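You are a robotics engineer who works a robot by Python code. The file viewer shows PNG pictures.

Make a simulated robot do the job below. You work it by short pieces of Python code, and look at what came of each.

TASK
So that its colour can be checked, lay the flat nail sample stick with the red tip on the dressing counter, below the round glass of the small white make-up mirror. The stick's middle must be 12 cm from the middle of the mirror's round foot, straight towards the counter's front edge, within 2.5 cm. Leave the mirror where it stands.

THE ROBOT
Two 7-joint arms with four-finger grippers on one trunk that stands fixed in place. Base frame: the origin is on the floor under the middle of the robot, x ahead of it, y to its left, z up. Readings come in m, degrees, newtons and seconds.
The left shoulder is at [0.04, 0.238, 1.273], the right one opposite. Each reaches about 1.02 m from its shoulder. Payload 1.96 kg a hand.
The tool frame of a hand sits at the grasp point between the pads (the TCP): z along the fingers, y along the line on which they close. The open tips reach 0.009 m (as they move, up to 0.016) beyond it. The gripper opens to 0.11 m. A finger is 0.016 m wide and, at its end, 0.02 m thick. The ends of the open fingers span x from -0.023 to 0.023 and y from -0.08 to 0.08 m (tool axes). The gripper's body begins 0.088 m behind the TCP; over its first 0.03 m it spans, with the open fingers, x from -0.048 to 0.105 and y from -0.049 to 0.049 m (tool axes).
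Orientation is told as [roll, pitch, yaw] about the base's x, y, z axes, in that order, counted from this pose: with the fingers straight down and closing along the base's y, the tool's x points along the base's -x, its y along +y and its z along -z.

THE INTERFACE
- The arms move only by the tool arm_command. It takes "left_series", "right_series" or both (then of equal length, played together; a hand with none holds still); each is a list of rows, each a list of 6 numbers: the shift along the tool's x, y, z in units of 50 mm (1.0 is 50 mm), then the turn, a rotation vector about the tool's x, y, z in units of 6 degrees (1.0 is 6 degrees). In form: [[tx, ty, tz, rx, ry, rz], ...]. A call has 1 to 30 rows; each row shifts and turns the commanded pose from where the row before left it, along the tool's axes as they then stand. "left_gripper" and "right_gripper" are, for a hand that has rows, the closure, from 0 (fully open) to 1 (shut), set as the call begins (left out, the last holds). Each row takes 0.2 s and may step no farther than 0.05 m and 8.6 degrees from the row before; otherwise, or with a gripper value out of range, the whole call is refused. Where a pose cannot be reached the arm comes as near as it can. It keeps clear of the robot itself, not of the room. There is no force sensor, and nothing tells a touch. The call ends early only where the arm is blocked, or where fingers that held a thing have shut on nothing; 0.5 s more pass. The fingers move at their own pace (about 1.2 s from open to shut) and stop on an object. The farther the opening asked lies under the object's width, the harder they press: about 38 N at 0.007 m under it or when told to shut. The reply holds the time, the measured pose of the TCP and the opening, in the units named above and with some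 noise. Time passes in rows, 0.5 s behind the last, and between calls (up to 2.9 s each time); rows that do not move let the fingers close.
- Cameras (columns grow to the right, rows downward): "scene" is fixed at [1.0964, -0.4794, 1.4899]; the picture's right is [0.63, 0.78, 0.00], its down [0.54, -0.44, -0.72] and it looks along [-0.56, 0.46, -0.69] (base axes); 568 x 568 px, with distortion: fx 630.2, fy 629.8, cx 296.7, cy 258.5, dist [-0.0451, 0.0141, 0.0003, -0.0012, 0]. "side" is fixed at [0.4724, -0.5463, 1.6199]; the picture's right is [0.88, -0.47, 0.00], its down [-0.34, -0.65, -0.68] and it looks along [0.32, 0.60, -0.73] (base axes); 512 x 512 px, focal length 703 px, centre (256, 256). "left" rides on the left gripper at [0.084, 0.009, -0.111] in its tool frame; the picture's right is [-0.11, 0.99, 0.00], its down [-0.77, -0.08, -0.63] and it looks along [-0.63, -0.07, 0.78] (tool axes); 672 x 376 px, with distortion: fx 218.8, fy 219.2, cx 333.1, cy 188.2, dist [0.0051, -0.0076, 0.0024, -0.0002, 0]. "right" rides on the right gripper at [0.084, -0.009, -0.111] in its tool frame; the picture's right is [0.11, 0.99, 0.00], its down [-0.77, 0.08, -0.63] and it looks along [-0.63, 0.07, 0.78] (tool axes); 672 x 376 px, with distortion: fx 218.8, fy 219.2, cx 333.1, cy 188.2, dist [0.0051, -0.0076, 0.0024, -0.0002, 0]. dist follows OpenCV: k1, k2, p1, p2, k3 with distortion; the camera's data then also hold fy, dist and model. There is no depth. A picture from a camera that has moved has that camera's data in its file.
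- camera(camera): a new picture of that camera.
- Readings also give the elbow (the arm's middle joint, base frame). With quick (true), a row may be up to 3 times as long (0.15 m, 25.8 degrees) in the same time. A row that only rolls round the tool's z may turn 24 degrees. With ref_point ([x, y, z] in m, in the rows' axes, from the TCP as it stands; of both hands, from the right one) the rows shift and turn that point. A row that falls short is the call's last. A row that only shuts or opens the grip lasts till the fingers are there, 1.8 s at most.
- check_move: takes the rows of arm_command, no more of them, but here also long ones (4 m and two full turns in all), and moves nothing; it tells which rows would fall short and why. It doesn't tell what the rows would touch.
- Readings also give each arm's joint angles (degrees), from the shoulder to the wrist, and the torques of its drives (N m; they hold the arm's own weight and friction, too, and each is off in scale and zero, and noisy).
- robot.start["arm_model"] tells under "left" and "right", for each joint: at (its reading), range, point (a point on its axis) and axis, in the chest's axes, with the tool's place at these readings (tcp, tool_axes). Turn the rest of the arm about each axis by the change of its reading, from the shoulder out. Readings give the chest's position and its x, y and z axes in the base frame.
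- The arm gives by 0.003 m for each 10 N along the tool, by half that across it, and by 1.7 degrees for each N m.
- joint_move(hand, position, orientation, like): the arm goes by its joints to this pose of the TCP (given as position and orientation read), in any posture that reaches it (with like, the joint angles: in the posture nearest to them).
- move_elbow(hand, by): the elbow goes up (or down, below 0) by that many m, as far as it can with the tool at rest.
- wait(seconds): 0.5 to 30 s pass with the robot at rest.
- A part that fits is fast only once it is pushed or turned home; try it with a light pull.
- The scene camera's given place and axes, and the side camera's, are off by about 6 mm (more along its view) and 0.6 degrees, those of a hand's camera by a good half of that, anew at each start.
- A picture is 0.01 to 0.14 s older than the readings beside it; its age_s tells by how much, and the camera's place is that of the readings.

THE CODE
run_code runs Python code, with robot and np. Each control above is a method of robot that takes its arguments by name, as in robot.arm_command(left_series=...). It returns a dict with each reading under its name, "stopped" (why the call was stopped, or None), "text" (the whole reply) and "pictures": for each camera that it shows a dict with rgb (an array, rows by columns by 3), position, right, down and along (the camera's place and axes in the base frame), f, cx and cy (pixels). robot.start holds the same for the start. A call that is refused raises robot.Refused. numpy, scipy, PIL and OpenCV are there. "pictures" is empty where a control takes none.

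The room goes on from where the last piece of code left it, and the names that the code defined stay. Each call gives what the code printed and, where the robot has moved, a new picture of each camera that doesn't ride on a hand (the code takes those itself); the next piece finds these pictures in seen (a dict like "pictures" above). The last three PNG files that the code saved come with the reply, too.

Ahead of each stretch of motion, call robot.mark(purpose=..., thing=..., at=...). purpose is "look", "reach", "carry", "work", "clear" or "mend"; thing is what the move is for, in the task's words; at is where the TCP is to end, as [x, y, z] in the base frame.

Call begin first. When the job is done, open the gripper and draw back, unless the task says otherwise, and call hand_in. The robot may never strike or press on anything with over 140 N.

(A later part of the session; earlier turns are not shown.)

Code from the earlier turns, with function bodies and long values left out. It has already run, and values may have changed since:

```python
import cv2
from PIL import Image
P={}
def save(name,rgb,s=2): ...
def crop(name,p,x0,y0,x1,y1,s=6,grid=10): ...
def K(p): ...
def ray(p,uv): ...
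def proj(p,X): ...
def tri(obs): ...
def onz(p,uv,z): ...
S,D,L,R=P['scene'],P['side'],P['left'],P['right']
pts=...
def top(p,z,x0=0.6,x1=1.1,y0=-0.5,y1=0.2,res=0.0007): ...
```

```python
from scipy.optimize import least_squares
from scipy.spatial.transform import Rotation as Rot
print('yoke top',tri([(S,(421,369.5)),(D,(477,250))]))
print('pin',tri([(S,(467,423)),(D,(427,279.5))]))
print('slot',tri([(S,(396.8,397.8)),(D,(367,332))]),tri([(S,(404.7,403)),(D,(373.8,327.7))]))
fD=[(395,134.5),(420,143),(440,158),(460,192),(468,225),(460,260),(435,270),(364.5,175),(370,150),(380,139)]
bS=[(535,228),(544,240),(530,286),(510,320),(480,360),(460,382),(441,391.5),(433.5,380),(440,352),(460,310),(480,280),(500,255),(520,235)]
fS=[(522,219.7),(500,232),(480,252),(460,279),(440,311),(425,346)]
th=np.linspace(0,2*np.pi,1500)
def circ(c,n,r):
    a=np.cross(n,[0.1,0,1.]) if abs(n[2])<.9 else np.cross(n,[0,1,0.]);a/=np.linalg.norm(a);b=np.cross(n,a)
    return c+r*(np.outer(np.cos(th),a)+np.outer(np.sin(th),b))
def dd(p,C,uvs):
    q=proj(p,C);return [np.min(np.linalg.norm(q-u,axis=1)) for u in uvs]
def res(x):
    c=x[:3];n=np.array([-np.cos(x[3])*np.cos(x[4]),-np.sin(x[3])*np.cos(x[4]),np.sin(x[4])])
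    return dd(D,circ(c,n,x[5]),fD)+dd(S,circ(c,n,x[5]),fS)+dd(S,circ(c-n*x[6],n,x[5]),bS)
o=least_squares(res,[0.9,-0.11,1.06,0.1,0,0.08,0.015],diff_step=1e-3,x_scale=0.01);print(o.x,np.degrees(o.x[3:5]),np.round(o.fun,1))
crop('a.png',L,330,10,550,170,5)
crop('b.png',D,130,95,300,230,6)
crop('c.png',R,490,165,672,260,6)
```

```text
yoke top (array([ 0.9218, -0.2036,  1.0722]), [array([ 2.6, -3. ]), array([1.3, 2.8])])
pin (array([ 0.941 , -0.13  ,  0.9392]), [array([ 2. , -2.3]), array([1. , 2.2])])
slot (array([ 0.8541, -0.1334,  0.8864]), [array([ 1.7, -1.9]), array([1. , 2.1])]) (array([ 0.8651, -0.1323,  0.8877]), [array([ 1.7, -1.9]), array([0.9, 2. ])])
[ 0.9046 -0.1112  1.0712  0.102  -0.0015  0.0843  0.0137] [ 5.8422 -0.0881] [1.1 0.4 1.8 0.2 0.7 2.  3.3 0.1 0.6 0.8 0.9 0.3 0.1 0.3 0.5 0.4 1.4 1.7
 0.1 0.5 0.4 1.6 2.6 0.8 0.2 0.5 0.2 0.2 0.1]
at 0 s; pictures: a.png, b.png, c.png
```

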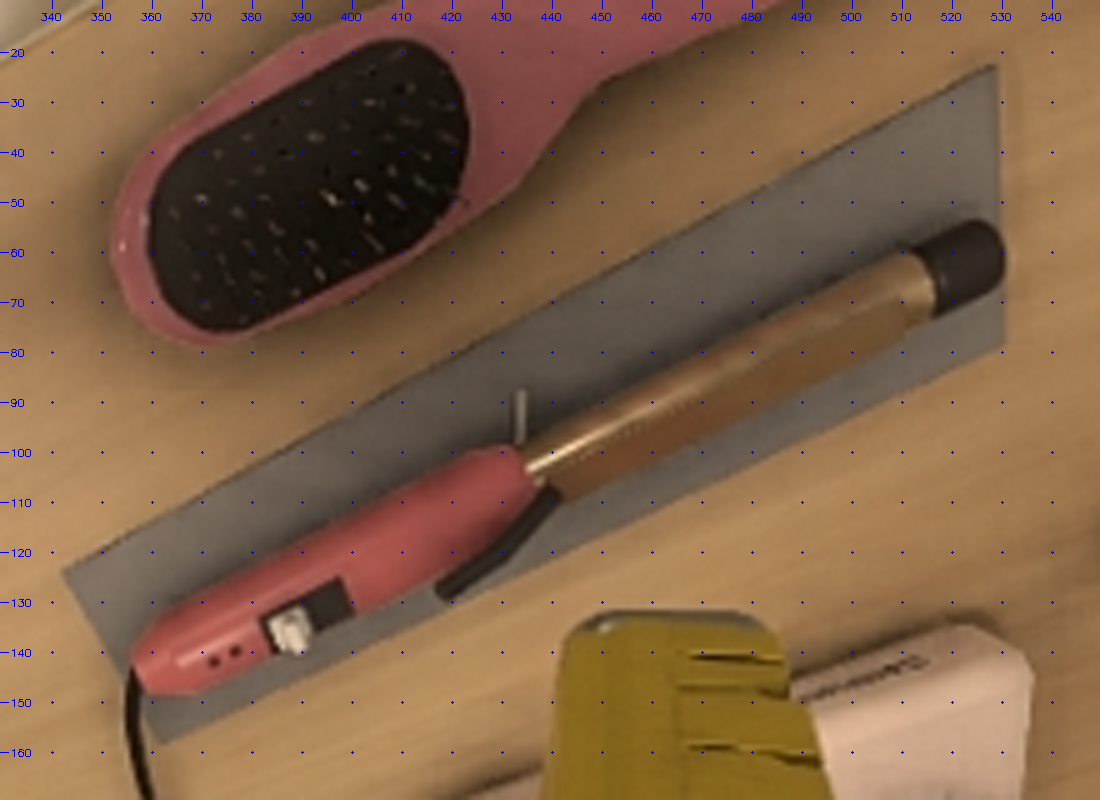

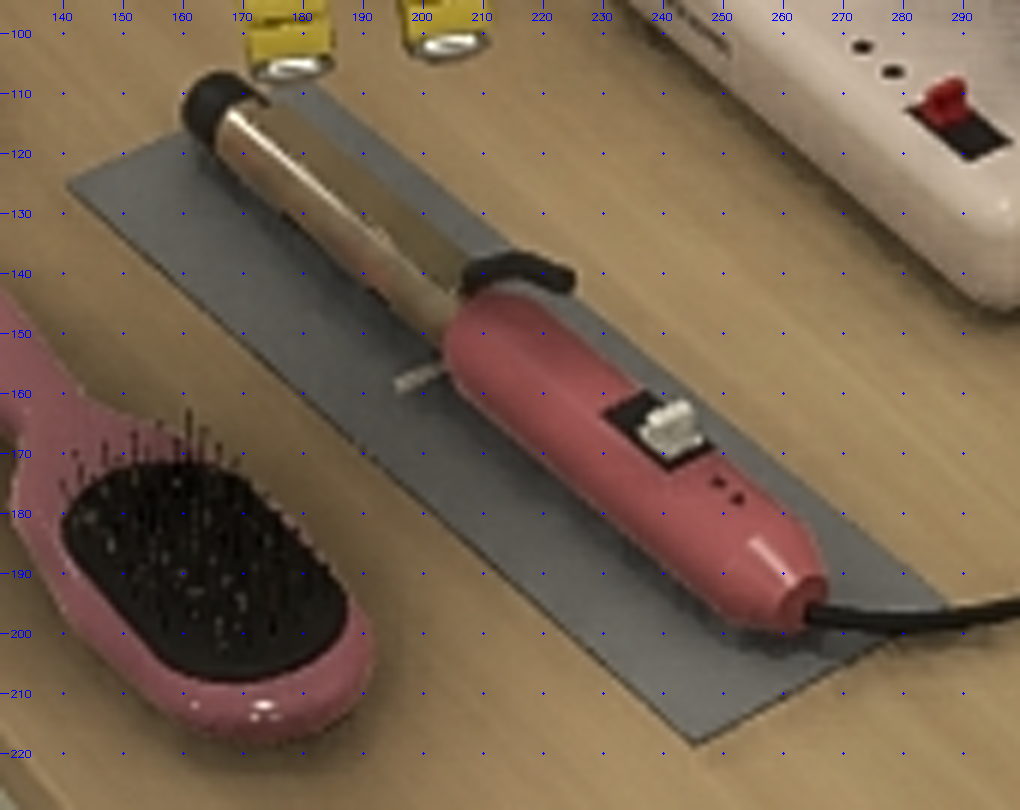

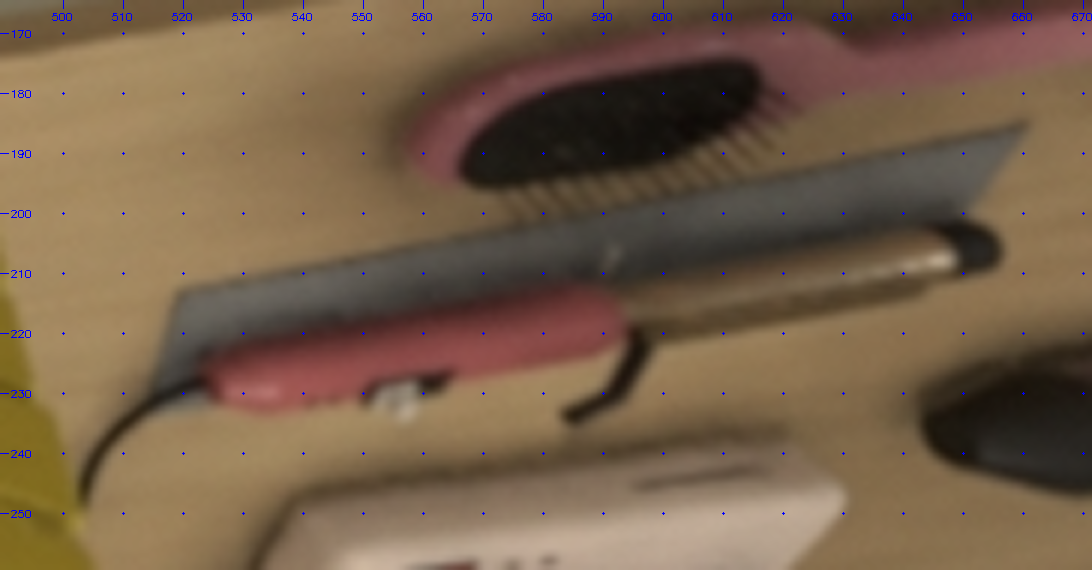

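```python
cams={'S':S,'D':D,'L':L,'R':R}
obs={
'tail_l':{'S':(252,397.3),'D':(347.8,448.3),'L':(142,156.3),'R':(358.8,208.2)},
'tail_r':{'S':(243.2,404.4),'D':(355,457.3),'L':(138.2,159.3),'R':(353,209)},
'head_l':{'S':(302,441.7),'D':(399.7,413.7),'L':(175.5,184.8),'R':(363.8,229.6)},
'head_r':{'S':(293,449.7),'D':(407.3,422),'L':(171.5,187.2),'R':(358.3,230.4)},
'yoke':{'S':(421,369.5),'D':(477,250)},
'pin':{'S':(467,423),'D':(427,279.5)},
'slot1':{'S':(396.8,397.8),'D':(367,332)},
'slot2':{'S':(404.7,403),'D':(373.8,327.7)},
'mat1':{'D':(245.3,218.6),'L':(341.8,123.8),'R':(519,213)},
'mat2':{'D':(140.3,125.2),'L':(529,22.3),'R':(661.3,184.7)},
'dot1':{'D':(249.3,174.8),'L':(376.6,139.8)},
'dot2':{'D':(252.5,177.6),'L':(372.3,141.8),'S':(566.6,261.7)},
'lever':{'D':(224,141.5),'L':(418.5,128),'R':(584.5,233.8)},
}
def adj(p,d):
    q=dict(p);Rm=Rot.from_rotvec(d[3:]).as_matrix()
    q['position']=p['position']+d[:3]
    for k in ['right','down','along']: q[k]=Rm@p[k]
    return q
def BA(cams,obs):
    names=list(cams);pn=list(obs)
    X0=np.array([tri([(cams[c],uv) for c,uv in obs[k].items()])[0] for k in pn])
    def f(x):
        cc={c:adj(cams[c],x[6*i:6*i+6]) for i,c in enumerate(names)}
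        X=x[6*len(names):].reshape(-1,3);r=[]
        for k,Xk in zip(pn,X):
            for c,uv in obs[k].items(): r+=list((proj(cc[c],Xk)[0]-uv)/0.5)
        for i,c in enumerate(names):
            s=1 if c in 'SD' else .55
            r+=list(x[6*i:6*i+3]/(0.004*s))+list(x[6*i+3:6*i+6]/(np.radians(0.4)*s))
        return np.array(r)
    o=least_squares(f,np.r_[np.zeros(6*len(names)),X0.ravel()],x_scale=0.01)
    cov=np.linalg.inv(o.jac.T@o.jac);sd=np.sqrt(np.diag(cov))[6*len(names):].reshape(-1,3)
    X=o.x[6*len(names):].reshape(-1,3)
    for k,a,b in zip(pn,X,sd):print(k,a,b)
    for i,c in enumerate(names):print(c,o.x[6*i:6*i+3],np.degrees(o.x[6*i+3:6*i+6]))
    print('cost',o.cost,np.abs(o.fun).max())
    return {c:adj(cams[c],o.x[6*i:6*i+6]) for i,c in enumerate(names)},dict(zip(pn,X))
C,X=BA(cams,obs)
# hand extents as seen by side cam
tcp=np.array(robot.start['right_position'])
for uv in [(62,240),(55,290),(94,395),(83,333),(60,403),(40,180)]:
    o_,v=ray(C['D'],uv)
    t=np.dot(tcp[:2]-o_[:2],v[:2])/np.dot(v[:2],v[:2]);q=o_+v*t
    print(uv,q-tcp,np.linalg.norm((q-tcp)[:2]))
crop('a.png',D,0,150,130,512,3,20)
```

```text
tail_l [ 0.743  -0.255   0.8838] [0.0021 0.0018 0.0028]
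tail_r [ 0.7444 -0.2682  0.8836] [0.0021 0.0019 0.0029]
head_l [ 0.8223 -0.2468  0.8838] [0.0023 0.0019 0.0028]
head_r [ 0.8237 -0.2602  0.8838] [0.0023 0.0019 0.0028]
yoke [ 0.9199 -0.2045  1.0777] [0.0022 0.0019 0.0022]
pin [ 0.9381 -0.1313  0.9463] [0.0024 0.002  0.0027]
slot1 [ 0.8516 -0.1335  0.8932] [0.0023 0.002  0.0029]
slot2 [ 0.8625 -0.1325  0.8946] [0.0023 0.002  0.0029]
mat1 [0.8182 0.1411 0.8782] [0.0023 0.0023 0.0032]
mat2 [0.7658 0.441  0.8775] [0.0027 0.0047 0.0047]
dot1 [0.8526 0.1928 0.9133] [0.0025 0.0025 0.0032]
dot2 [0.8539 0.1848 0.9133] [0.0024 0.0024 0.0031]
lever [0.8428 0.2592 0.9362] [0.0025 0.0028 0.0033]
S [-0.0029  0.0048 -0.0003] [ 0.1394  0.2335 -0.0083]
D [-0.0021 -0.0041  0.0024] [ 0.3424  0.1539 -0.3077]
L [-0.0003  0.0011 -0.0034] [0.2122 0.1022 0.006 ]
R [ 0.0018 -0.0013  0.0027] [-0.0798 -0.3165 -0.0869]
cost 10.157592039680301 1.545516871698515
(62, 240) [ 0.051  -0.0057  0.2181] 0.05134583635359605
(55, 290) [ 0.0402 -0.0029  0.1818] 0.040348639891688964
(94, 395) [ 0.0428 -0.0035  0.0743] 0.04296256067367294
(83, 333) [ 0.0476 -0.0047  0.1404] 0.047812016386539445
(60, 403) [ 0.0213 -0.      0.0762] 0.021260701674548688
(40, 180) [ 0.0492 -0.0052  0.2586] 0.049481646846308805
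at 0 s; pictures: a.png
```

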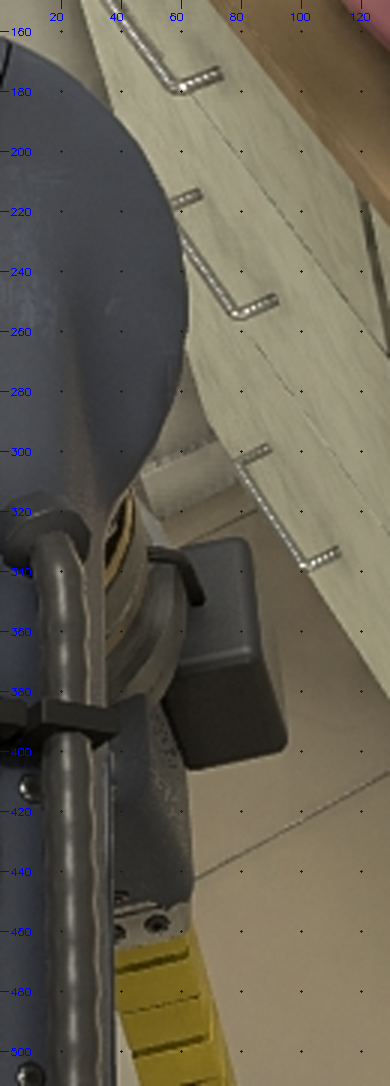

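```python
footS=[(412,376),(400,382),(390,392),(382.3,412),(384,428),(400,452),(420,465),(445,470),(470,466),(488,452),(495.5,432),(480,393),(470,385)]
footD=[(380,276.3),(360,280),(346,291),(339.8,310),(347,329),(365,342.5),(393,349),(415,345),(428,334),(433.5,319)]
def res(x):
    Cc=circ(x[:3],np.array([0,0,1.]),x[3]);return dd(C['S'],Cc,footS)+dd(C['D'],Cc,footD)
o=least_squares(res,[0.9,-0.115,0.885,0.063],diff_step=1e-3,x_scale=0.01);print(o.x,np.round(o.fun,1));foot=o.x[:3]
# front edge in the scene view: wood / floor border
Image.fromarray(top(C['S'],0.877)).save('a.png');Image.fromarray(top(C['D'],0.877)).save('b.png');Image.fromarray(top(C['L'],0.877)).save('c.png')
# stick thickness
for c,k,uv in [('L','tail_l',(144.3,155.3)),('S','head_r',(293.5,452.2)),('S','head_l',(301.5,445.3)),('D','tail_r',(354.5,459.5))]:
    print(c,[(h,np.round(proj(C[c],X[k]-[0,0,h])[0]-uv,1)) for h in (0.004,0.006,0.008,0.01)])
```

```text
[ 0.8973 -0.1133  0.8863  0.0619] [0.3 0.4 0.5 0.2 0.6 0.3 0.3 0.5 0.2 0.3 0.1 0.4 0.2 0.2 0.6 0.1 0.  0.3
 0.5 0.4 0.5 0.1 0.1]
L [(0.004, array([-0.7,  0.3])), (0.006, array([-0. , -0.2])), (0.008, array([ 0.6, -0.7])), (0.01, array([ 1.3, -1.2]))]
S [(0.004, array([-0.4, -0.7])), (0.006, array([-0.4,  0.3])), (0.008, array([-0.4,  1.2])), (0.01, array([-0.4,  2.2]))]
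S [(0.004, array([ 0.5, -1.8])), (0.006, array([ 0.5, -0.8])), (0.008, array([0.5, 0.1])), (0.01, array([0.4, 1.1]))]
D [(0.004, array([ 0.1, -0.5])), (0.006, array([-0.1,  0.3])), (0.008, array([-0.2,  1.2])), (0.01, array([-0.4,  2. ]))]
at 0 s; pictures: a.png, b.png, c.png
```

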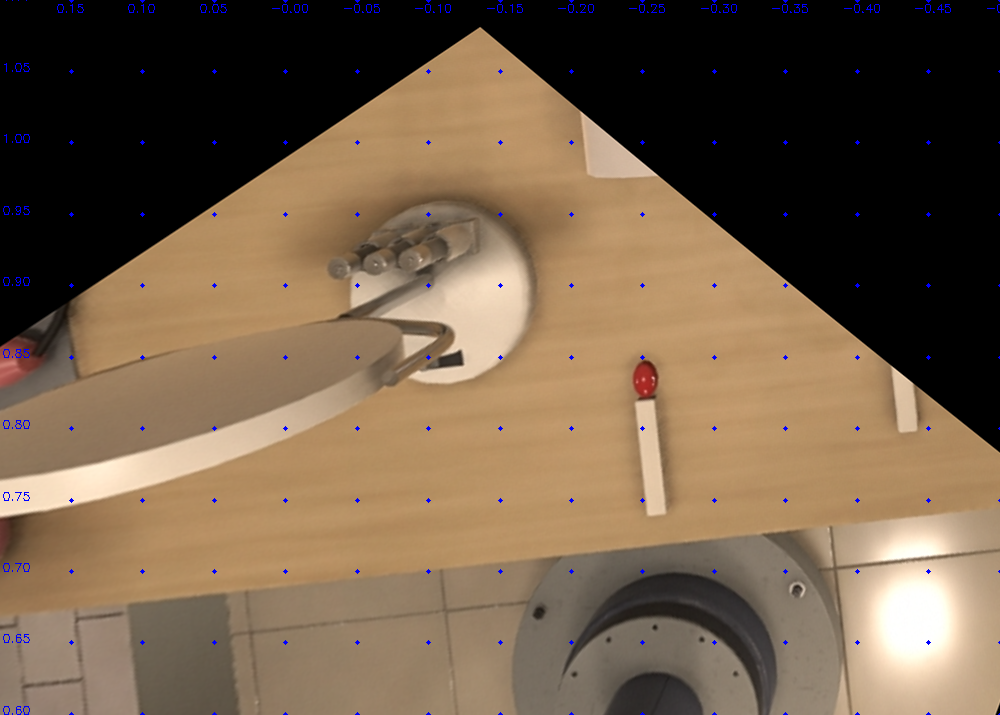

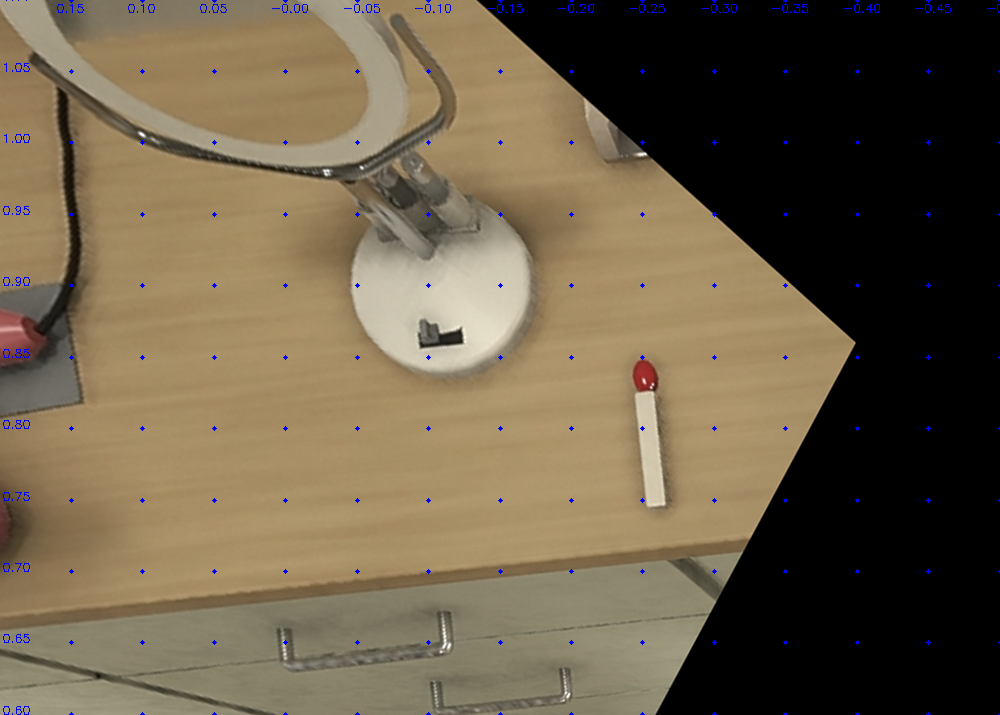

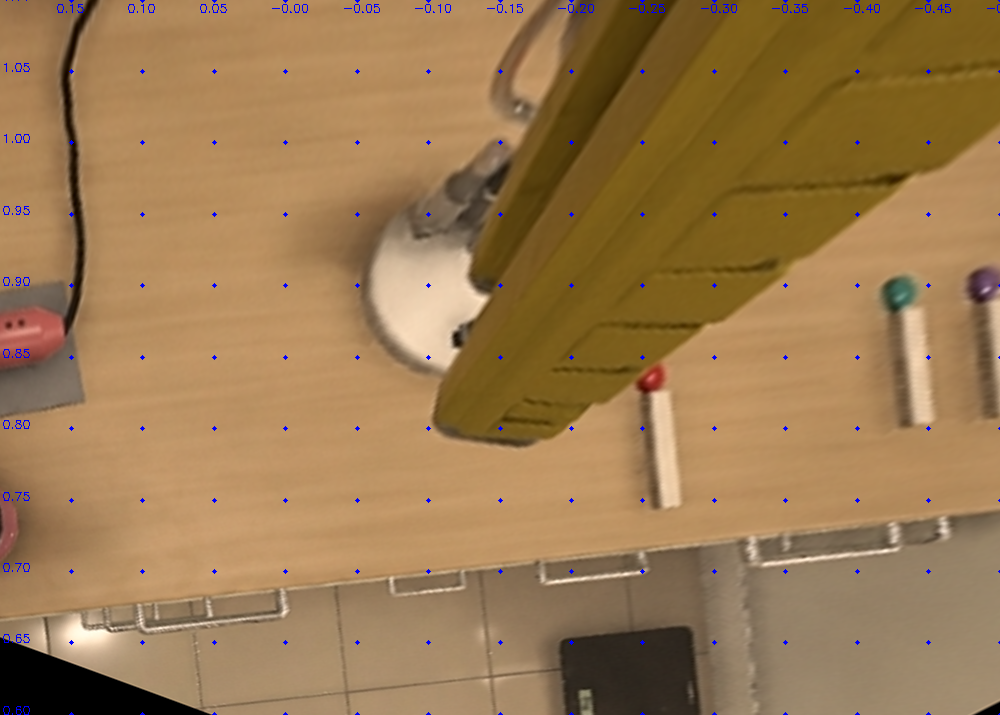

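```python
R0=np.diag([-1.,1,-1])
def RM(o): return Rot.from_euler('xyz',o,degrees=True).as_matrix()@R0
def rows(p,Rm,poses):
    out=[];p=np.array(p,float)
    for q,Q in poses:
        out.append(list(Rm.T@(q-p)/0.05)+list(np.degrees(Rot.from_matrix(Rm.T@Q).as_rotvec())/6));p,Rm=np.array(q),Q
    return [[float(v) for v in r] for r in out]
def bez(ctrl,Ra,Rb,n):
    from math import comb
    ctrl=np.array(ctrl,float);m=len(ctrl)-1;u=np.linspace(0,1,400)
    B=sum(comb(m,i)*(u**i*(1-u)**(m-i))[:,None]*ctrl[i] for i in range(m+1))
    s=np.r_[0,np.cumsum(np.linalg.norm(np.diff(B,axis=0),axis=1))];s/=s[-1]
    rv=Rot.from_matrix(Ra.T@Rb).as_rotvec();out=[]
    for k in range(1,n+1):
        t=k/n;e=t*t*(3-2*t)
        out.append((np.array([np.interp(e,s,B[:,j]) for j in range(3)]),Ra@Rot.from_rotvec(rv*e).as_matrix()))
    return out
p0=np.array([0.4497,-0.2757,1.148]);Ra=RM([0.06,0,-13.9]);Rg=RM([0,0,5.9])
pre=np.array([0.787,-0.2572,0.935])
path=bez([p0,[0.62,-0.266,1.11],[0.787,-0.2572,1.04],pre],Ra,Rg,16)
rw=rows(p0,Ra,path)
print(max(np.linalg.norm(r[:3]) for r in rw))
ext=path+[(np.array(q),Rg) for q in ([0.787,-0.2572,0.893],[0.78,-0.2,0.94],[0.769,-0.127,0.893],[0.7,-0.2,1.08])]
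print(robot.check_move(right_series=rows(p0,Ra,ext))['text'])
```

```text
0.7907282266227237
right hand would fall short: row 11, 12, 13, 14, 15, 16, 17, 18, 19 (row 11: joint 7 at its end (1 is at the shoulder); short by 0.014 m and 1.0 degrees; another posture of the arm reaches the last pose)
at 0 s; pictures: scene, side
```

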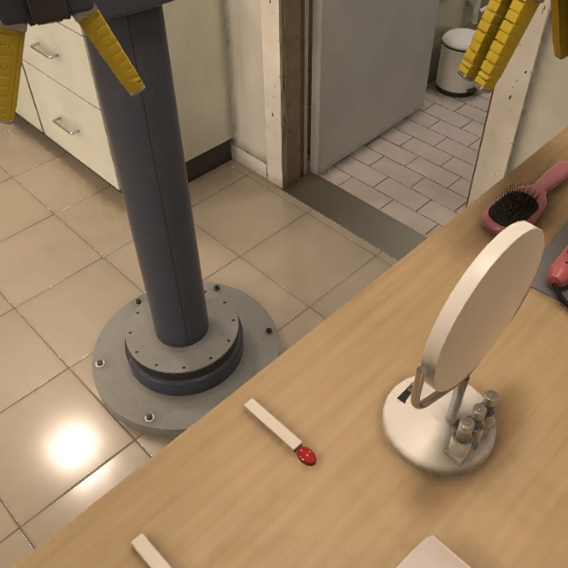

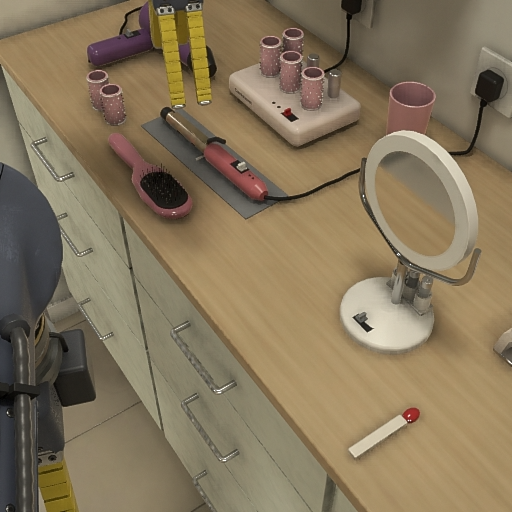

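```python
AM=robot.start['arm_model'];CH=np.array([0,0,1.273])
def fk(q,side='right',allp=False):
    m=AM[side];Rm=np.eye(3);t=np.zeros(3);ps=[]
    for i in range(7):
        a=np.array(m['axis'][i]);a=a/np.linalg.norm(a);p=np.array(m['point'][i])
        ps.append(Rm@p+t+CH)
        Ri=Rot.from_rotvec(a*np.radians(q[i]-m['at'][i])).as_matrix()
        t=t+Rm@(p-Ri@p);Rm=Rm@Ri
    T=Rm@np.array(m['tcp'])+t+CH;Rt=Rm@np.array(m['tool_axes']).T
    return (T,Rt,ps) if allp else (T,Rt)
def ik(p,Rt,q0,side='right',free=False,fix=None):
    rg=np.array(AM[side]['range'],float)
    if free: rg[6]=[-400,400]
    def f(q):
        T,Rq=fk(q,side);r=np.r_[(T-p)*100,Rot.from_matrix(Rt.T@Rq).as_rotvec()*30,(q-q0)*1e-4]
        return r if fix is None else np.r_[r,(q[fix[0]]-fix[1])]
    o=least_squares(f,np.clip(q0,rg[:,0]+.01,rg[:,1]-.01),bounds=(rg[:,0],rg[:,1]),max_nfev=80)
    return o.x,np.linalg.norm(o.fun[:6])
q0=np.array(AM['right']['at'])
np.set_printoptions(precision=3,suppress=True,linewidth=160)
for nm,p in [('grasp',[0.787,-0.2572,0.893]),('place',[0.769,-0.127,0.893])]:
  for seed in [q0,np.array([80,20,-70,50,120,-127,20.])]:
    for j3 in [-120,-100,-80,-60,-40,-20,0,20]:
        q,e=ik(np.array(p),Rg,seed,free=True,fix=(2,j3));print(nm,np.round(q,0),round(e,3),fk(q,allp=True)[2][3])
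```

```text
grasp [  87.   17. -120.   40.  -90.   81. -190.] 0.0 [ 0.471 -0.337  1.234]
grasp [  81.   18. -100.   40. -112.   90. -191.] 0.0 [ 0.464 -0.348  1.203]
grasp [  76.   18.  -80.   40. -133.  100. -196.] 0.0 [ 0.458 -0.348  1.171]
grasp [  70.   17.  -60.   40. -155.  109. -203.] 0.0 [ 0.452 -0.337  1.14 ]
grasp [  78.    3.  -41.    2. -164.   96. -217.] 2.873 [ 0.478 -0.241  1.202]
grasp [  75.    7.  -24.    2. -164.   88. -222.] 9.536 [ 0.474 -0.277  1.19 ]
grasp [  72.   10.   -6.    2. -164.   80. -228.] 16.457 [ 0.465 -0.309  1.168]
grasp [  68.   12.   12.    2. -164.   70. -237.] 23.083 [ 0.452 -0.334  1.138]
grasp [  87.   17. -120.   40.  136.  -81.   37.] 0.0 [ 0.471 -0.337  1.234]
grasp [  81.   18. -100.   40.  121.  -90.   42.] 0.0 [ 0.464 -0.347  1.203]
grasp [  76.   18.  -80.   40.  108. -100.   45.] 0.0 [ 0.458 -0.347  1.171]
grasp [  70.   17.  -60.   40.   95. -109.   47.] 0.0 [ 0.452 -0.337  1.14 ]
grasp [  65.   13.  -40.   40.   80. -117.   47.] 0.0 [ 0.447 -0.315  1.114]
grasp [  62.    8.  -20.   40.   64. -123.   44.] 0.0 [ 0.444 -0.285  1.096]
grasp [  61.    1.   -0.   40.   45. -126.   37.] 0.0 [ 0.444 -0.25   1.089]
grasp [  62.   -5.   20.   40.   23. -124.   28.] 0.0 [ 0.446 -0.214  1.095]
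place [  88.    8. -120.   45.  -92.   80. -176.] 0.0 [ 0.481 -0.275  1.24 ]
place [  82.   11. -100.   45. -114.   91. -178.] 0.0 [ 0.475 -0.288  1.203]
place [  75.   11.  -80.   45. -137.  102. -184.] 0.0 [ 0.467 -0.288  1.163]
place [  68.    8.  -60.   45. -160.  113. -193.] 0.0 [ 0.457 -0.275  1.126]
place [  77.   -6.  -41.    2. -164.   96. -208.] 4.105 [ 0.472 -0.169  1.201]
place [  75.   -2.  -24.    2. -164.   88. -213.] 10.733 [ 0.474 -0.206  1.189]
place [  72.    1.   -7.    2. -164.   80. -220.] 17.723 [ 0.471 -0.239  1.167]
place [  68.    3.   12.    2. -164.   69. -229.] 24.473 [ 0.461 -0.265  1.134]
place [  88.    8. -120.   45.  134.  -80.   49.] 0.0 [ 0.481 -0.275  1.24 ]
place [  82.   11. -100.   45.  119.  -91.   55.] 0.0 [ 0.475 -0.288  1.203]
place [  75.   11.  -80.   45.  106. -102.   59.] 0.0 [ 0.467 -0.288  1.163]
place [  69.    8.  -60.   45.   93. -113.   61.] 0.0 [ 0.457 -0.275  1.127]
place [  63.    4.  -40.   45.   79. -122.   60.] 0.0 [ 0.447 -0.248  1.096]
place [  60.   -2.  -20.   45.   63. -129.   56.] 0.0 [ 0.437 -0.211  1.077]
place [  59.   -9.   -0.   45.   42. -130.   48.] 0.0 [ 0.43  -0.169  1.073]
place [  60.  -16.   20.   45.   19. -126.   37.] 0.0 [ 0.426 -0.128  1.084]
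at 0 s; pictures: none, as the robot has not moved
```

```python
g=np.array([0.78,-0.258,0.893])
for roll in [-10,0,10]:
  for pitch in [0,-5,-10,-15,-20]:
    best=[]
    for j3 in [-125,-110,-95,-80]:
        q,e=ik(g,RM([roll,pitch,5.9]),np.array([81,18,-100,40,-112,90,-191.]),free=True,fix=(2,j3));best.append(round(q[6]))
    print(roll,pitch,best)
qf,e=ik(np.array([0.785,-0.2572,0.96]),Rg,np.array([80,20,-80,50,120,-100,40.]),fix=(2,-80));print(qf)
for t in np.linspace(0,1,11):
    T,Rt=fk(q0+(qf-q0)*t);print(round(t,1),T,Rt[:,2],Rt[:,0])
```

```text
-10 0 [-181, -183, -186, -192]
-10 -5 [-171, -174, -178, -184]
-10 -10 [-162, -166, -171, -178]
-10 -15 [-153, -158, -164, -172]
-10 -20 [-144, -150, -158, -166]
0 0 [-187, -188, -190, -194]
0 -5 [-178, -179, -182, -187]
0 -10 [-170, -171, -175, -180]
0 -15 [-161, -164, -168, -174]
0 -20 [-152, -156, -162, -168]
10 0 [-196, -195, -196, -199]
10 -5 [-189, -188, -189, -192]
10 -10 [-182, -181, -182, -186]
10 -15 [-175, -174, -176, -180]
10 -20 [-167, -168, -170, -175]
[  80.063   21.245  -80.      46.101  112.925 -106.86    52.309]
0.0 [ 0.45  -0.276  1.148] [-0.001  0.001 -1.   ] [-0.971  0.24   0.001]
0.1 [ 0.47  -0.192  1.159] [-0.118  0.348 -0.93 ] [-0.896  0.367  0.251]
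0.2 [ 0.502 -0.109  1.204] [-0.175  0.698 -0.695] [-0.671  0.431  0.603]
0.3 [ 0.566 -0.051  1.273] [-0.081  0.938 -0.337] [-0.261  0.307  0.915]
0.4 [ 0.668 -0.039  1.335] [0.188 0.982 0.002] [ 0.228 -0.045  0.973]
0.5 [ 0.787 -0.074  1.352] [0.55  0.819 0.163] [ 0.556 -0.505  0.661]
0.6 [ 0.888 -0.14   1.308] [0.85  0.524 0.063] [ 0.516 -0.85   0.107]
0.7 [ 0.938 -0.208  1.212] [ 0.943  0.221 -0.25 ] [ 0.113 -0.916 -0.385]
0.8 [ 0.926 -0.253  1.1  ] [ 0.778  0.02  -0.628] [-0.432 -0.709 -0.557]
0.9 [ 0.865 -0.267  1.01 ] [ 0.419 -0.041 -0.907] [-0.845 -0.382 -0.374]
1.0 [ 0.785 -0.257  0.96 ] [ 0. -0. -1.] [-0.995 -0.103  0.   ]
at 0 s; pictures: none, as the robot has not moved
```

```python
u=np.array([np.cos(np.radians(5.9)),np.sin(np.radians(5.9)),0]);zc=0.8778
tail=(X['tail_l']+X['tail_r'])/2
for pitch in [-8,-10,-12,-14,-16]:
    Rg=RM([0,pitch,5.9])
    g=tail+u*0.047;g[2]=zc+0.0007-(Rg@np.array([0.022,0,0.016]))[2]
    pre=g+[-0.005,-0.0005,0.04]
    path=bez([p0,[0.62,-0.266,1.11],pre+[-0.015,0,0.10],pre],Ra,Rg,16)
    ext=path+[(np.array(q),Rg) for q in (g,g+[0,0,0.03],g+[-0.018,0.13,0.03],g+[-0.018,0.13,0],g+[-0.03,0.13,0.08])]
    print(pitch,g,Rg[:,2],robot.check_move(right_series=rows(p0,Ra,ext))['text'])
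```

```text
-8 [ 0.79  -0.257  0.897] [ 0.138  0.014 -0.99 ] right hand would fall short: row 14, 15, 16, 17, 18 (row 14: joint 7 at its end (1 is at the shoulder); short by 0.01 m and 1.0 degrees; another posture of the arm reaches the last pose)
-10 [ 0.79  -0.257  0.898] [ 0.173  0.018 -0.985] right hand would fall short: row 17, 18 (row 17: joint 7 at its end (1 is at the shoulder); short by 0.011 m and 0.0 degrees; another posture of the arm reaches the last pose)
-12 [ 0.79  -0.257  0.899] [ 0.207  0.021 -0.978] every row is in reach
-14 [ 0.79  -0.257  0.899] [ 0.241  0.025 -0.97 ] every row is in reach
-16 [ 0.79  -0.257  0.9  ] [ 0.274  0.028 -0.961] every row is in reach
at 0 s; pictures: scene, side
```

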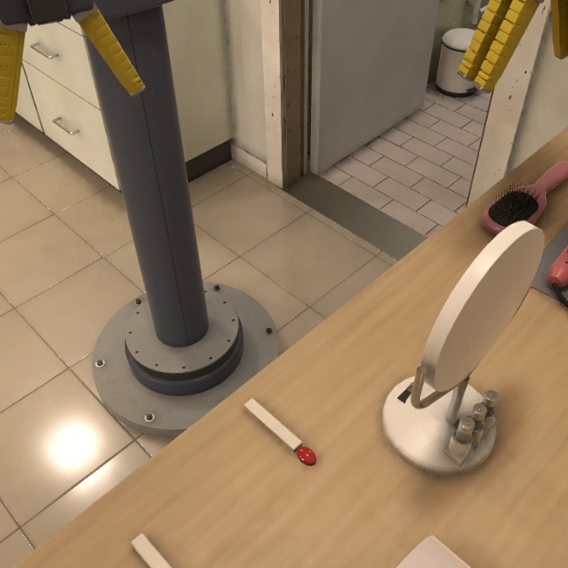

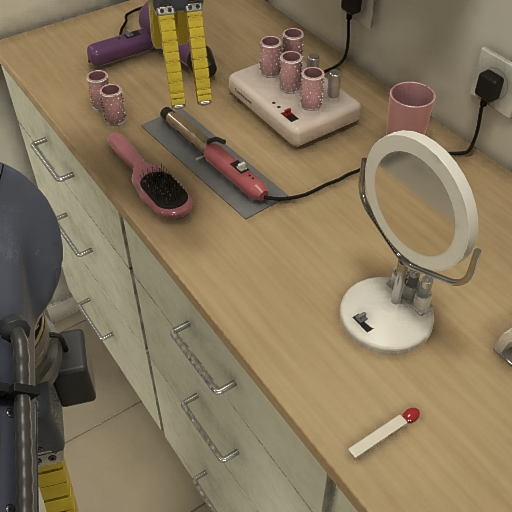

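```python
np.set_printoptions(precision=4,suppress=True,linewidth=160)
Rg=RM([0,-12,5.9])
g=tail+u*0.047;g[2]=zc+0.0007-(Rg@np.array([0.022,0,0.016]))[2]
pre=g+[-0.003,-0.0003,0.028]
path=bez([p0,[0.62,-0.266,1.11],pre+[-0.015,0,0.10],pre],Ra,Rg,16)
rw=rows(p0,Ra,path)
ck=robot.check_move(right_series=rows(p0,Ra,path+[(g,Rg),(g-[0,0,0.005],Rg)]))['text'];print(ck)
if 'every row' in ck:
    robot.mark(purpose='reach',thing='nail sample stick with the red tip',at=[float(v) for v in g])
    r=robot.arm_command(right_series=rw,right_gripper=0.68);print(r['text']);cur=pre.copy()
    H1=robot.camera(camera='right')['pictures']['right'];save('a.png',H1['rgb'])
```

```text
every row is in reach
t: 3.7
left_position: [0.7401, 0.1481, 1.1587]
left_orientation: [0.0, 0.0, -13.9]
left_opening: 0.11
left_joint angles: [94.1, 18.5, -78.4, 60.4, 133.7, -129.5, 74.7]
left_joint torques: [34.91, -2.4, 8.07, -0.58, -0.01, -0.09, 0.54]
left_elbow: [0.4696, 0.3453, 1.312]
right_position: [0.7873, -0.2582, 0.9271]
right_orientation: [0.0, -12.0, 6.0]
right_opening: 0.0359
right_joint angles: [84.6, 28.3, -100.2, 61.5, -116.1, 77.8, -172.6]
right_joint torques: [30.18, -0.42, 10.05, -0.8, -0.31, -0.64, 0.33]
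right_elbow: [0.4429, -0.4222, 1.2307]
right joints allow a turn about the tool's z of: [360.0, 0.0]
chest position: [0.0001, -0.0002, 1.273]
chest axes: [[1.0, 0.0, 0.0], [0.0, 1.0, -0.0001], [0.0, 0.0001, 1.0]]
at 4 s; pictures: scene, side, a.png
```

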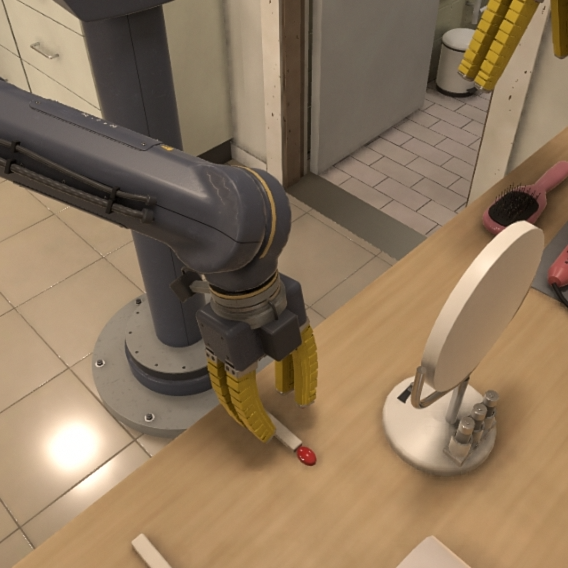

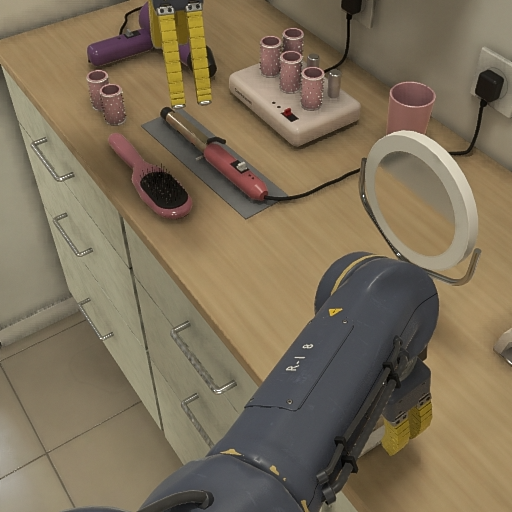

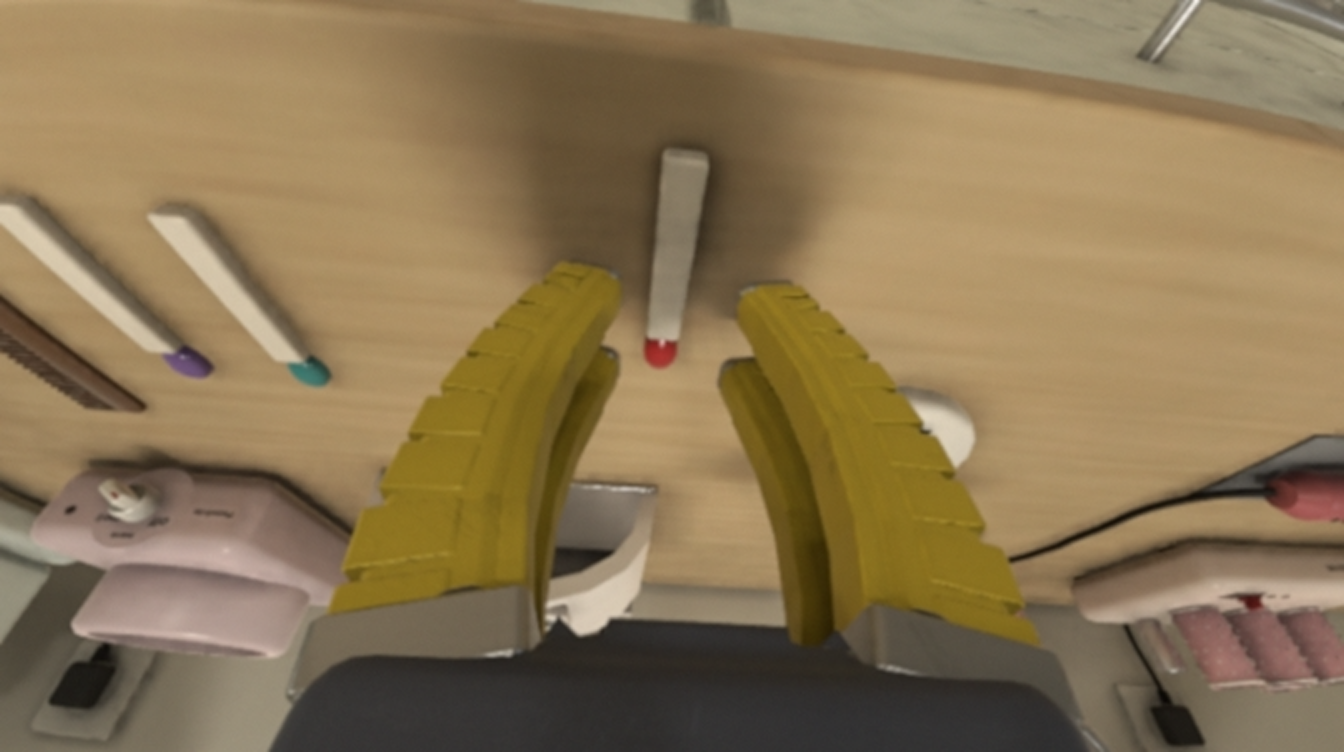

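```python
def avg(c,n=6):
    ps=[robot.camera(camera=c)['pictures'][c] for _ in range(n)]
    p=dict(ps[-1]);p['rgb']=np.mean([q['rgb'] for q in ps],0).astype(np.uint8)
    for k in ['position','right','down','along']:p[k]=np.mean([q[k] for q in ps],0)
    return p
S1,D1,L1,H1=avg('scene'),avg('side'),avg('left'),avg('right')
crop('a.png',S1,200,330,330,470,7)
crop('b.png',H1,260,60,420,200,7)
crop('c.png',L1,60,110,210,260,7)
```

```text
at 4 s; pictures: a.png, b.png, c.png
```

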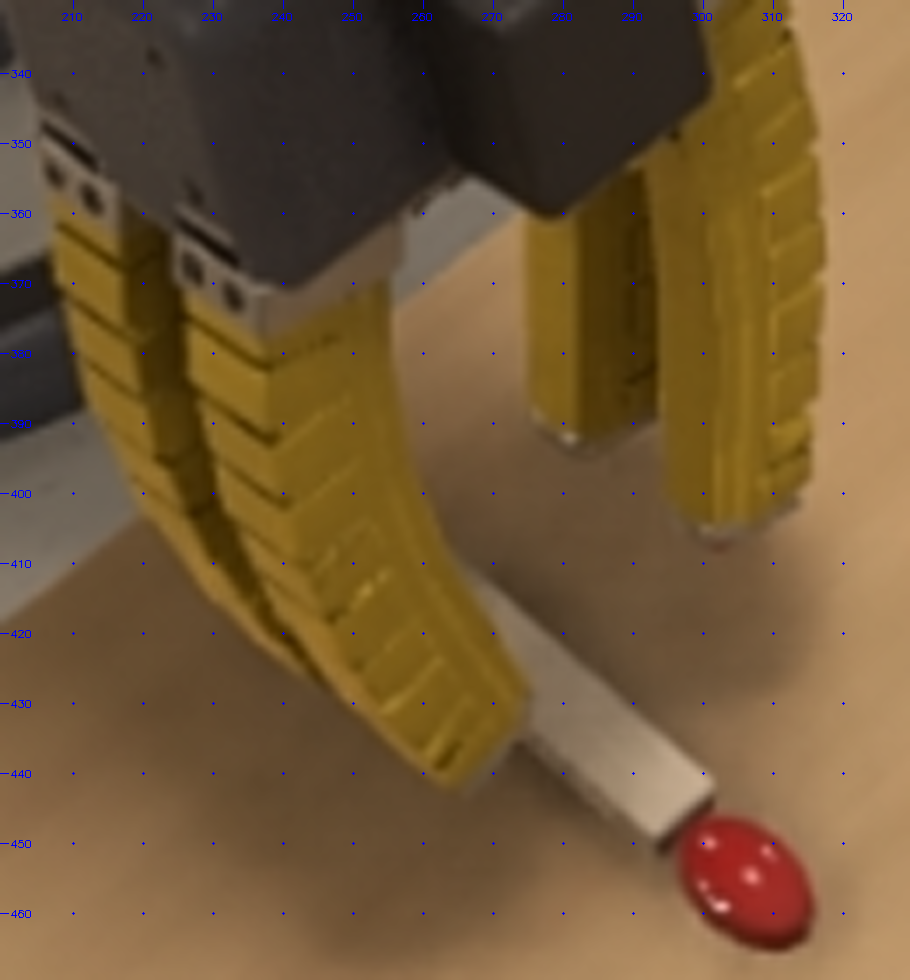

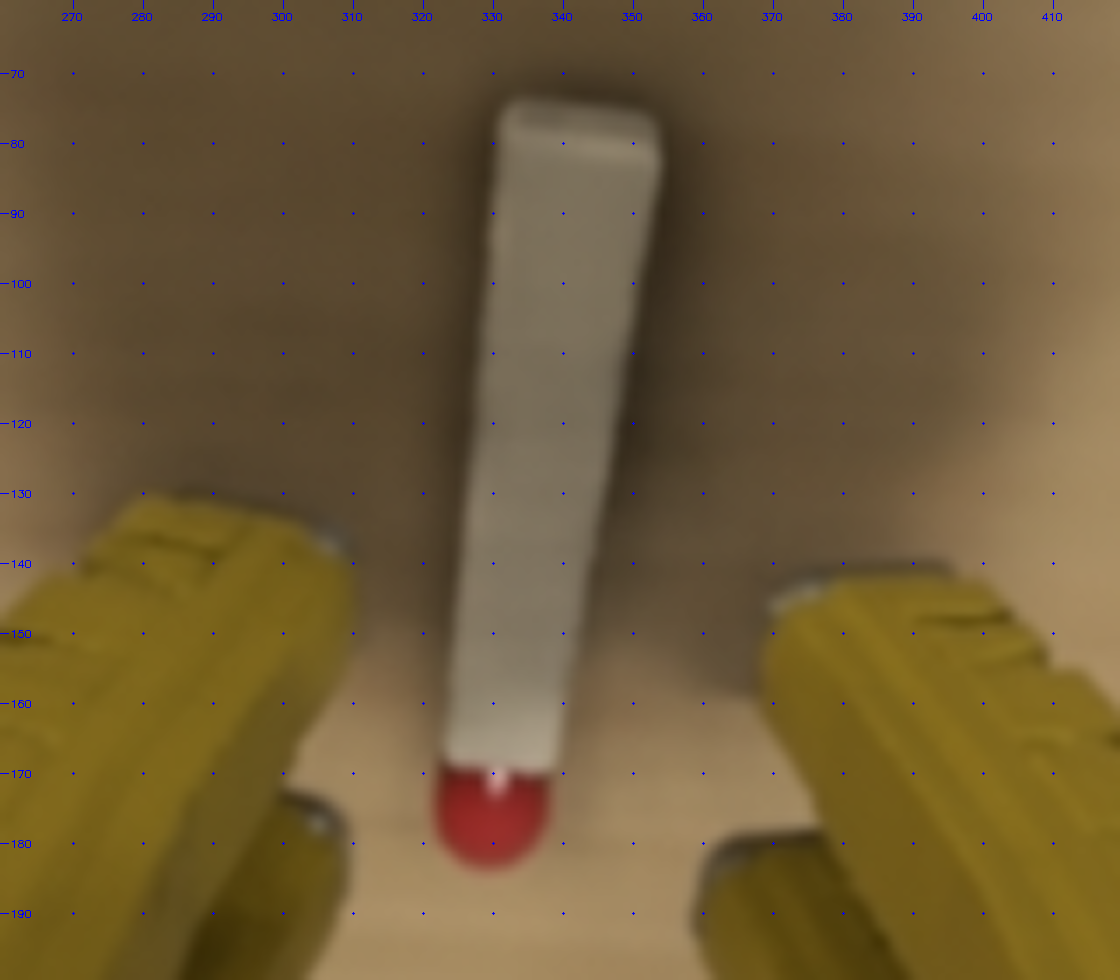

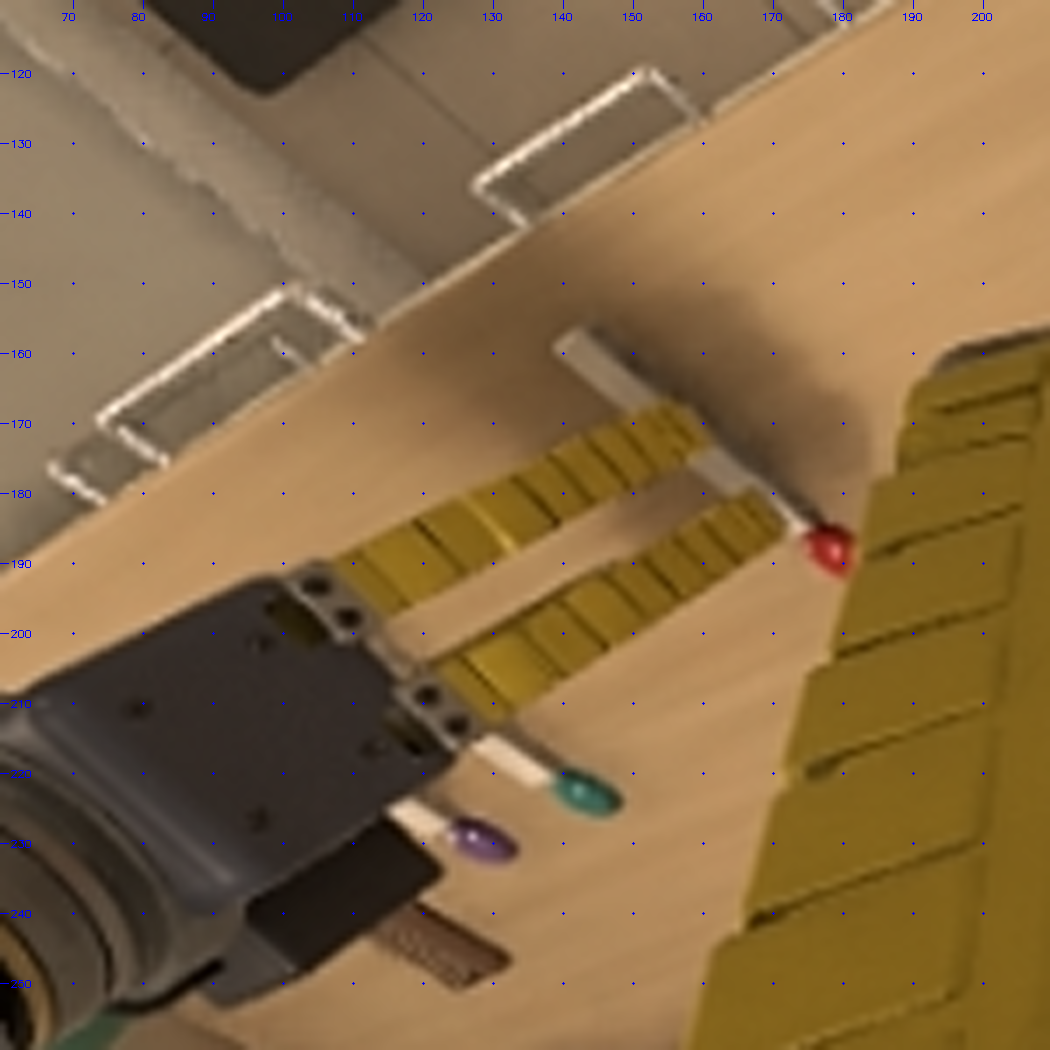

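```python
tcp=np.array(r['right_position']);Rt=RM(r['right_orientation'])
obs['tail_l']['H']=(354.2,82.3);obs['tail_r']['H']=(330.6,79.5);obs['head_l']['H']=(339.3,170.2);obs['head_r']['H']=(322.8,168.8)
cams['H']=H1
def BA2(cams,obs,tools):
    names=['S','D','L','R'];pn=list(obs)
    X0=np.array([tri([(cams[c],uv) for c,uv in obs[k].items()])[0] for k in pn])
    def cc_(x):
        cc={c:adj(cams[c],x[6*i:6*i+6]) for i,c in enumerate(names[:3])}
        for c,T in tools.items(): cc[c]=adj(cams[c],np.r_[T@x[18:21],T@x[21:24]])
        return cc
    def f(x):
        cc=cc_(x);X=x[24:].reshape(-1,3);r=[]
        for k,Xk in zip(pn,X):
            for c,uv in obs[k].items(): r+=list((proj(cc[c],Xk)[0]-uv)/0.5)
        for i,c in enumerate(names):
            s=1 if c in 'SD' else .55
            r+=list(x[6*i:6*i+3]/(0.004*s))+list(x[6*i+3:6*i+6]/(np.radians(0.4)*s))
        return np.array(r)
    o=least_squares(f,np.r_[np.zeros(24),X0.ravel()],x_scale=0.01)
    sd=np.sqrt(np.diag(np.linalg.inv(o.jac.T@o.jac)))[24:].reshape(-1,3);X=o.x[24:].reshape(-1,3)
    for k,a,b in zip(pn,X,sd):print(k,a,b)
    for i,c in enumerate(names):print(c,o.x[6*i:6*i+3],np.degrees(o.x[6*i+3:6*i+6]))
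    print('cost',o.cost,np.abs(o.fun).max())
    return cc_(o.x),dict(zip(pn,X)),o.x[:24]
C2,X2,dx=BA2(cams,obs,{'R':Ra,'H':Rt})
def ontool(p,uv,x):
    o,v=ray(p,uv);o=Rt.T@(o-tcp);v=Rt.T@v;return o+v*(x-o[0])/v[0]
for uv in [(279,130.5),(287,129),(300,131.5),(308,136),(310,143),(369,147),(378,141),(394,139.5),(400,142.5)]: print('H near',uv,ontool(C2['H'],uv,0.023),ontool(H1,uv,0.023))
for uv in [(301,172),(308,176),(361,182),(376,178)]: print('H far',uv,ontool(C2['H'],uv,-0.007),ontool(H1,uv,-0.007))
for uv in [(264,442.5),(267,442.5),(273.5,435.5),(275,429),(301,404),(303,407.5),(313,403),(315,398)]: print('S far',uv,ontool(C2['S'],uv,-0.023))
for uv in [(282,391),(283,394.5)]: print('S near',uv,ontool(C2['S'],uv,0.007))
```

```text
tail_l [ 0.7443 -0.2547  0.8847] [0.0016 0.0016 0.0024]
tail_r [ 0.7458 -0.2687  0.8845] [0.0016 0.0016 0.0024]
head_l [ 0.8234 -0.2462  0.8845] [0.0017 0.0016 0.0022]
head_r [ 0.8249 -0.2602  0.8846] [0.0018 0.0016 0.0022]
yoke [ 0.9207 -0.2043  1.0786] [0.0018 0.0017 0.002 ]
pin [ 0.939  -0.1311  0.9474] [0.0019 0.0017 0.0023]
slot1 [ 0.8526 -0.1334  0.8943] [0.0018 0.0017 0.0024]
slot2 [ 0.8636 -0.1325  0.8957] [0.0018 0.0017 0.0024]
mat1 [0.819  0.1409 0.8794] [0.0019 0.0019 0.0027]
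mat2 [0.7663 0.4398 0.8791] [0.0023 0.0043 0.0042]
dot1 [0.8533 0.1926 0.9145] [0.0021 0.0021 0.0028]
dot2 [0.8545 0.1846 0.9145] [0.002  0.002  0.0026]
lever [0.8433 0.2587 0.9376] [0.0022 0.0024 0.0029]
S [-0.0023  0.0051  0.0004] [0.1674 0.1655 0.0648]
D [-0.0015 -0.0044  0.0023] [ 0.3586  0.0655 -0.2537]
L [ 0.0005  0.0009 -0.0031] [0.187  0.0631 0.0423]
R [-0.0008  0.0001 -0.003 ] [ 0.0128 -0.5051  0.186 ]
cost 15.261268225737217 2.2960968236091457
H near (279, 130.5) [ 0.023  -0.0354  0.013 ] [ 0.023  -0.0361  0.0203]
H near (287, 129) [ 0.023  -0.031   0.0161] [ 0.023  -0.0316  0.0236]
H near (300, 131.5) [ 0.023  -0.0227  0.0144] [ 0.023  -0.0231  0.0218]
H near (308, 136) [ 0.023  -0.0173  0.0094] [ 0.023  -0.0175  0.0166]
H near (310, 143) [ 0.023  -0.0154  0.0009] [ 0.023  -0.0155  0.0077]
H near (369, 147) [0.023  0.0193 0.0028] [0.023  0.0204 0.0099]
H near (378, 141) [0.023  0.0262 0.0117] [0.023  0.0275 0.0194]
H near (394, 139.5) [0.023  0.0374 0.0161] [0.023  0.0391 0.024 ]
H near (400, 142.5) [0.023  0.0406 0.0126] [0.023  0.0424 0.0204]
H far (301, 172) [-0.007  -0.0217  0.0133] [-0.007  -0.0217  0.0197]
H far (308, 176) [-0.007  -0.0164  0.0093] [-0.007  -0.0163  0.0156]
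H far (361, 182) [-0.007   0.0206  0.0075] [-0.007   0.0215  0.0139]
H far (376, 178) [-0.007   0.0322  0.0138] [-0.007   0.0334  0.0204]
S far (264, 442.5) [-0.023  -0.0348  0.0124]
S far (267, 442.5) [-0.023  -0.0315  0.0157]
S far (273.5, 435.5) [-0.023  -0.022   0.0139]
S far (275, 429) [-0.023  -0.0183  0.0072]
S far (301, 404) [-0.023   0.02    0.0038]
S far (303, 407.5) [-0.023   0.0216  0.0107]
S far (313, 403) [-0.023   0.0357  0.0163]
S far (315, 398) [-0.023   0.0396  0.0119]
S near (282, 391) [0.007  0.0205 0.0045]
S near (283, 394.5) [0.007  0.0208 0.0102]
at 4 s; pictures: none, as the robot has not moved
```

```python
def prof(p,tcp,Rt,x,y0=-0.09,y1=0.09,z0=-0.09,z1=0.03,res=0.00015):
    ys=np.arange(y0,y1,res);zs=np.arange(z0,z1,res);Z,Y=np.meshgrid(zs,ys,indexing='ij')
    W=np.stack([np.full(Z.size,x),Y.ravel(),Z.ravel()],1)@Rt.T+tcp
    uv=proj(p,W).reshape(Z.shape+(2,)).astype(np.float32)
    im=cv2.remap(np.asarray(p['rgb'],dtype=np.uint8),uv[...,0],uv[...,1],cv2.INTER_CUBIC)
    im=np.clip(im*1.5,0,255).astype(np.uint8)
    for z in np.arange(np.ceil(z0*100)/100,z1,0.01):
        for y in np.arange(np.ceil(y0*100)/100,y1,0.01): cv2.circle(im,(int((y-y0)/res),int((z-z0)/res)),2,(0,0,255),-1)
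        cv2.putText(im,'%d'%round(z*1000),(2,int((z-z0)/res)),0,0.4,(0,0,255),1)
    for y in np.arange(np.ceil(y0*100)/100,y1,0.01): cv2.putText(im,'%d'%round(y*1000),(int((y-y0)/res)-10,12),0,0.4,(0,0,255),1)
    return Image.fromarray(im)
prof(C2['R'],p0,Ra,0.023).save('a.png');prof(C2['H'],tcp,Rt,0.023).save('b.png');prof(adj(S1,dx[:6]),tcp,Rt,-0.023).save('c.png')
```

```text
at 4 s; pictures: a.png, b.png, c.png
```

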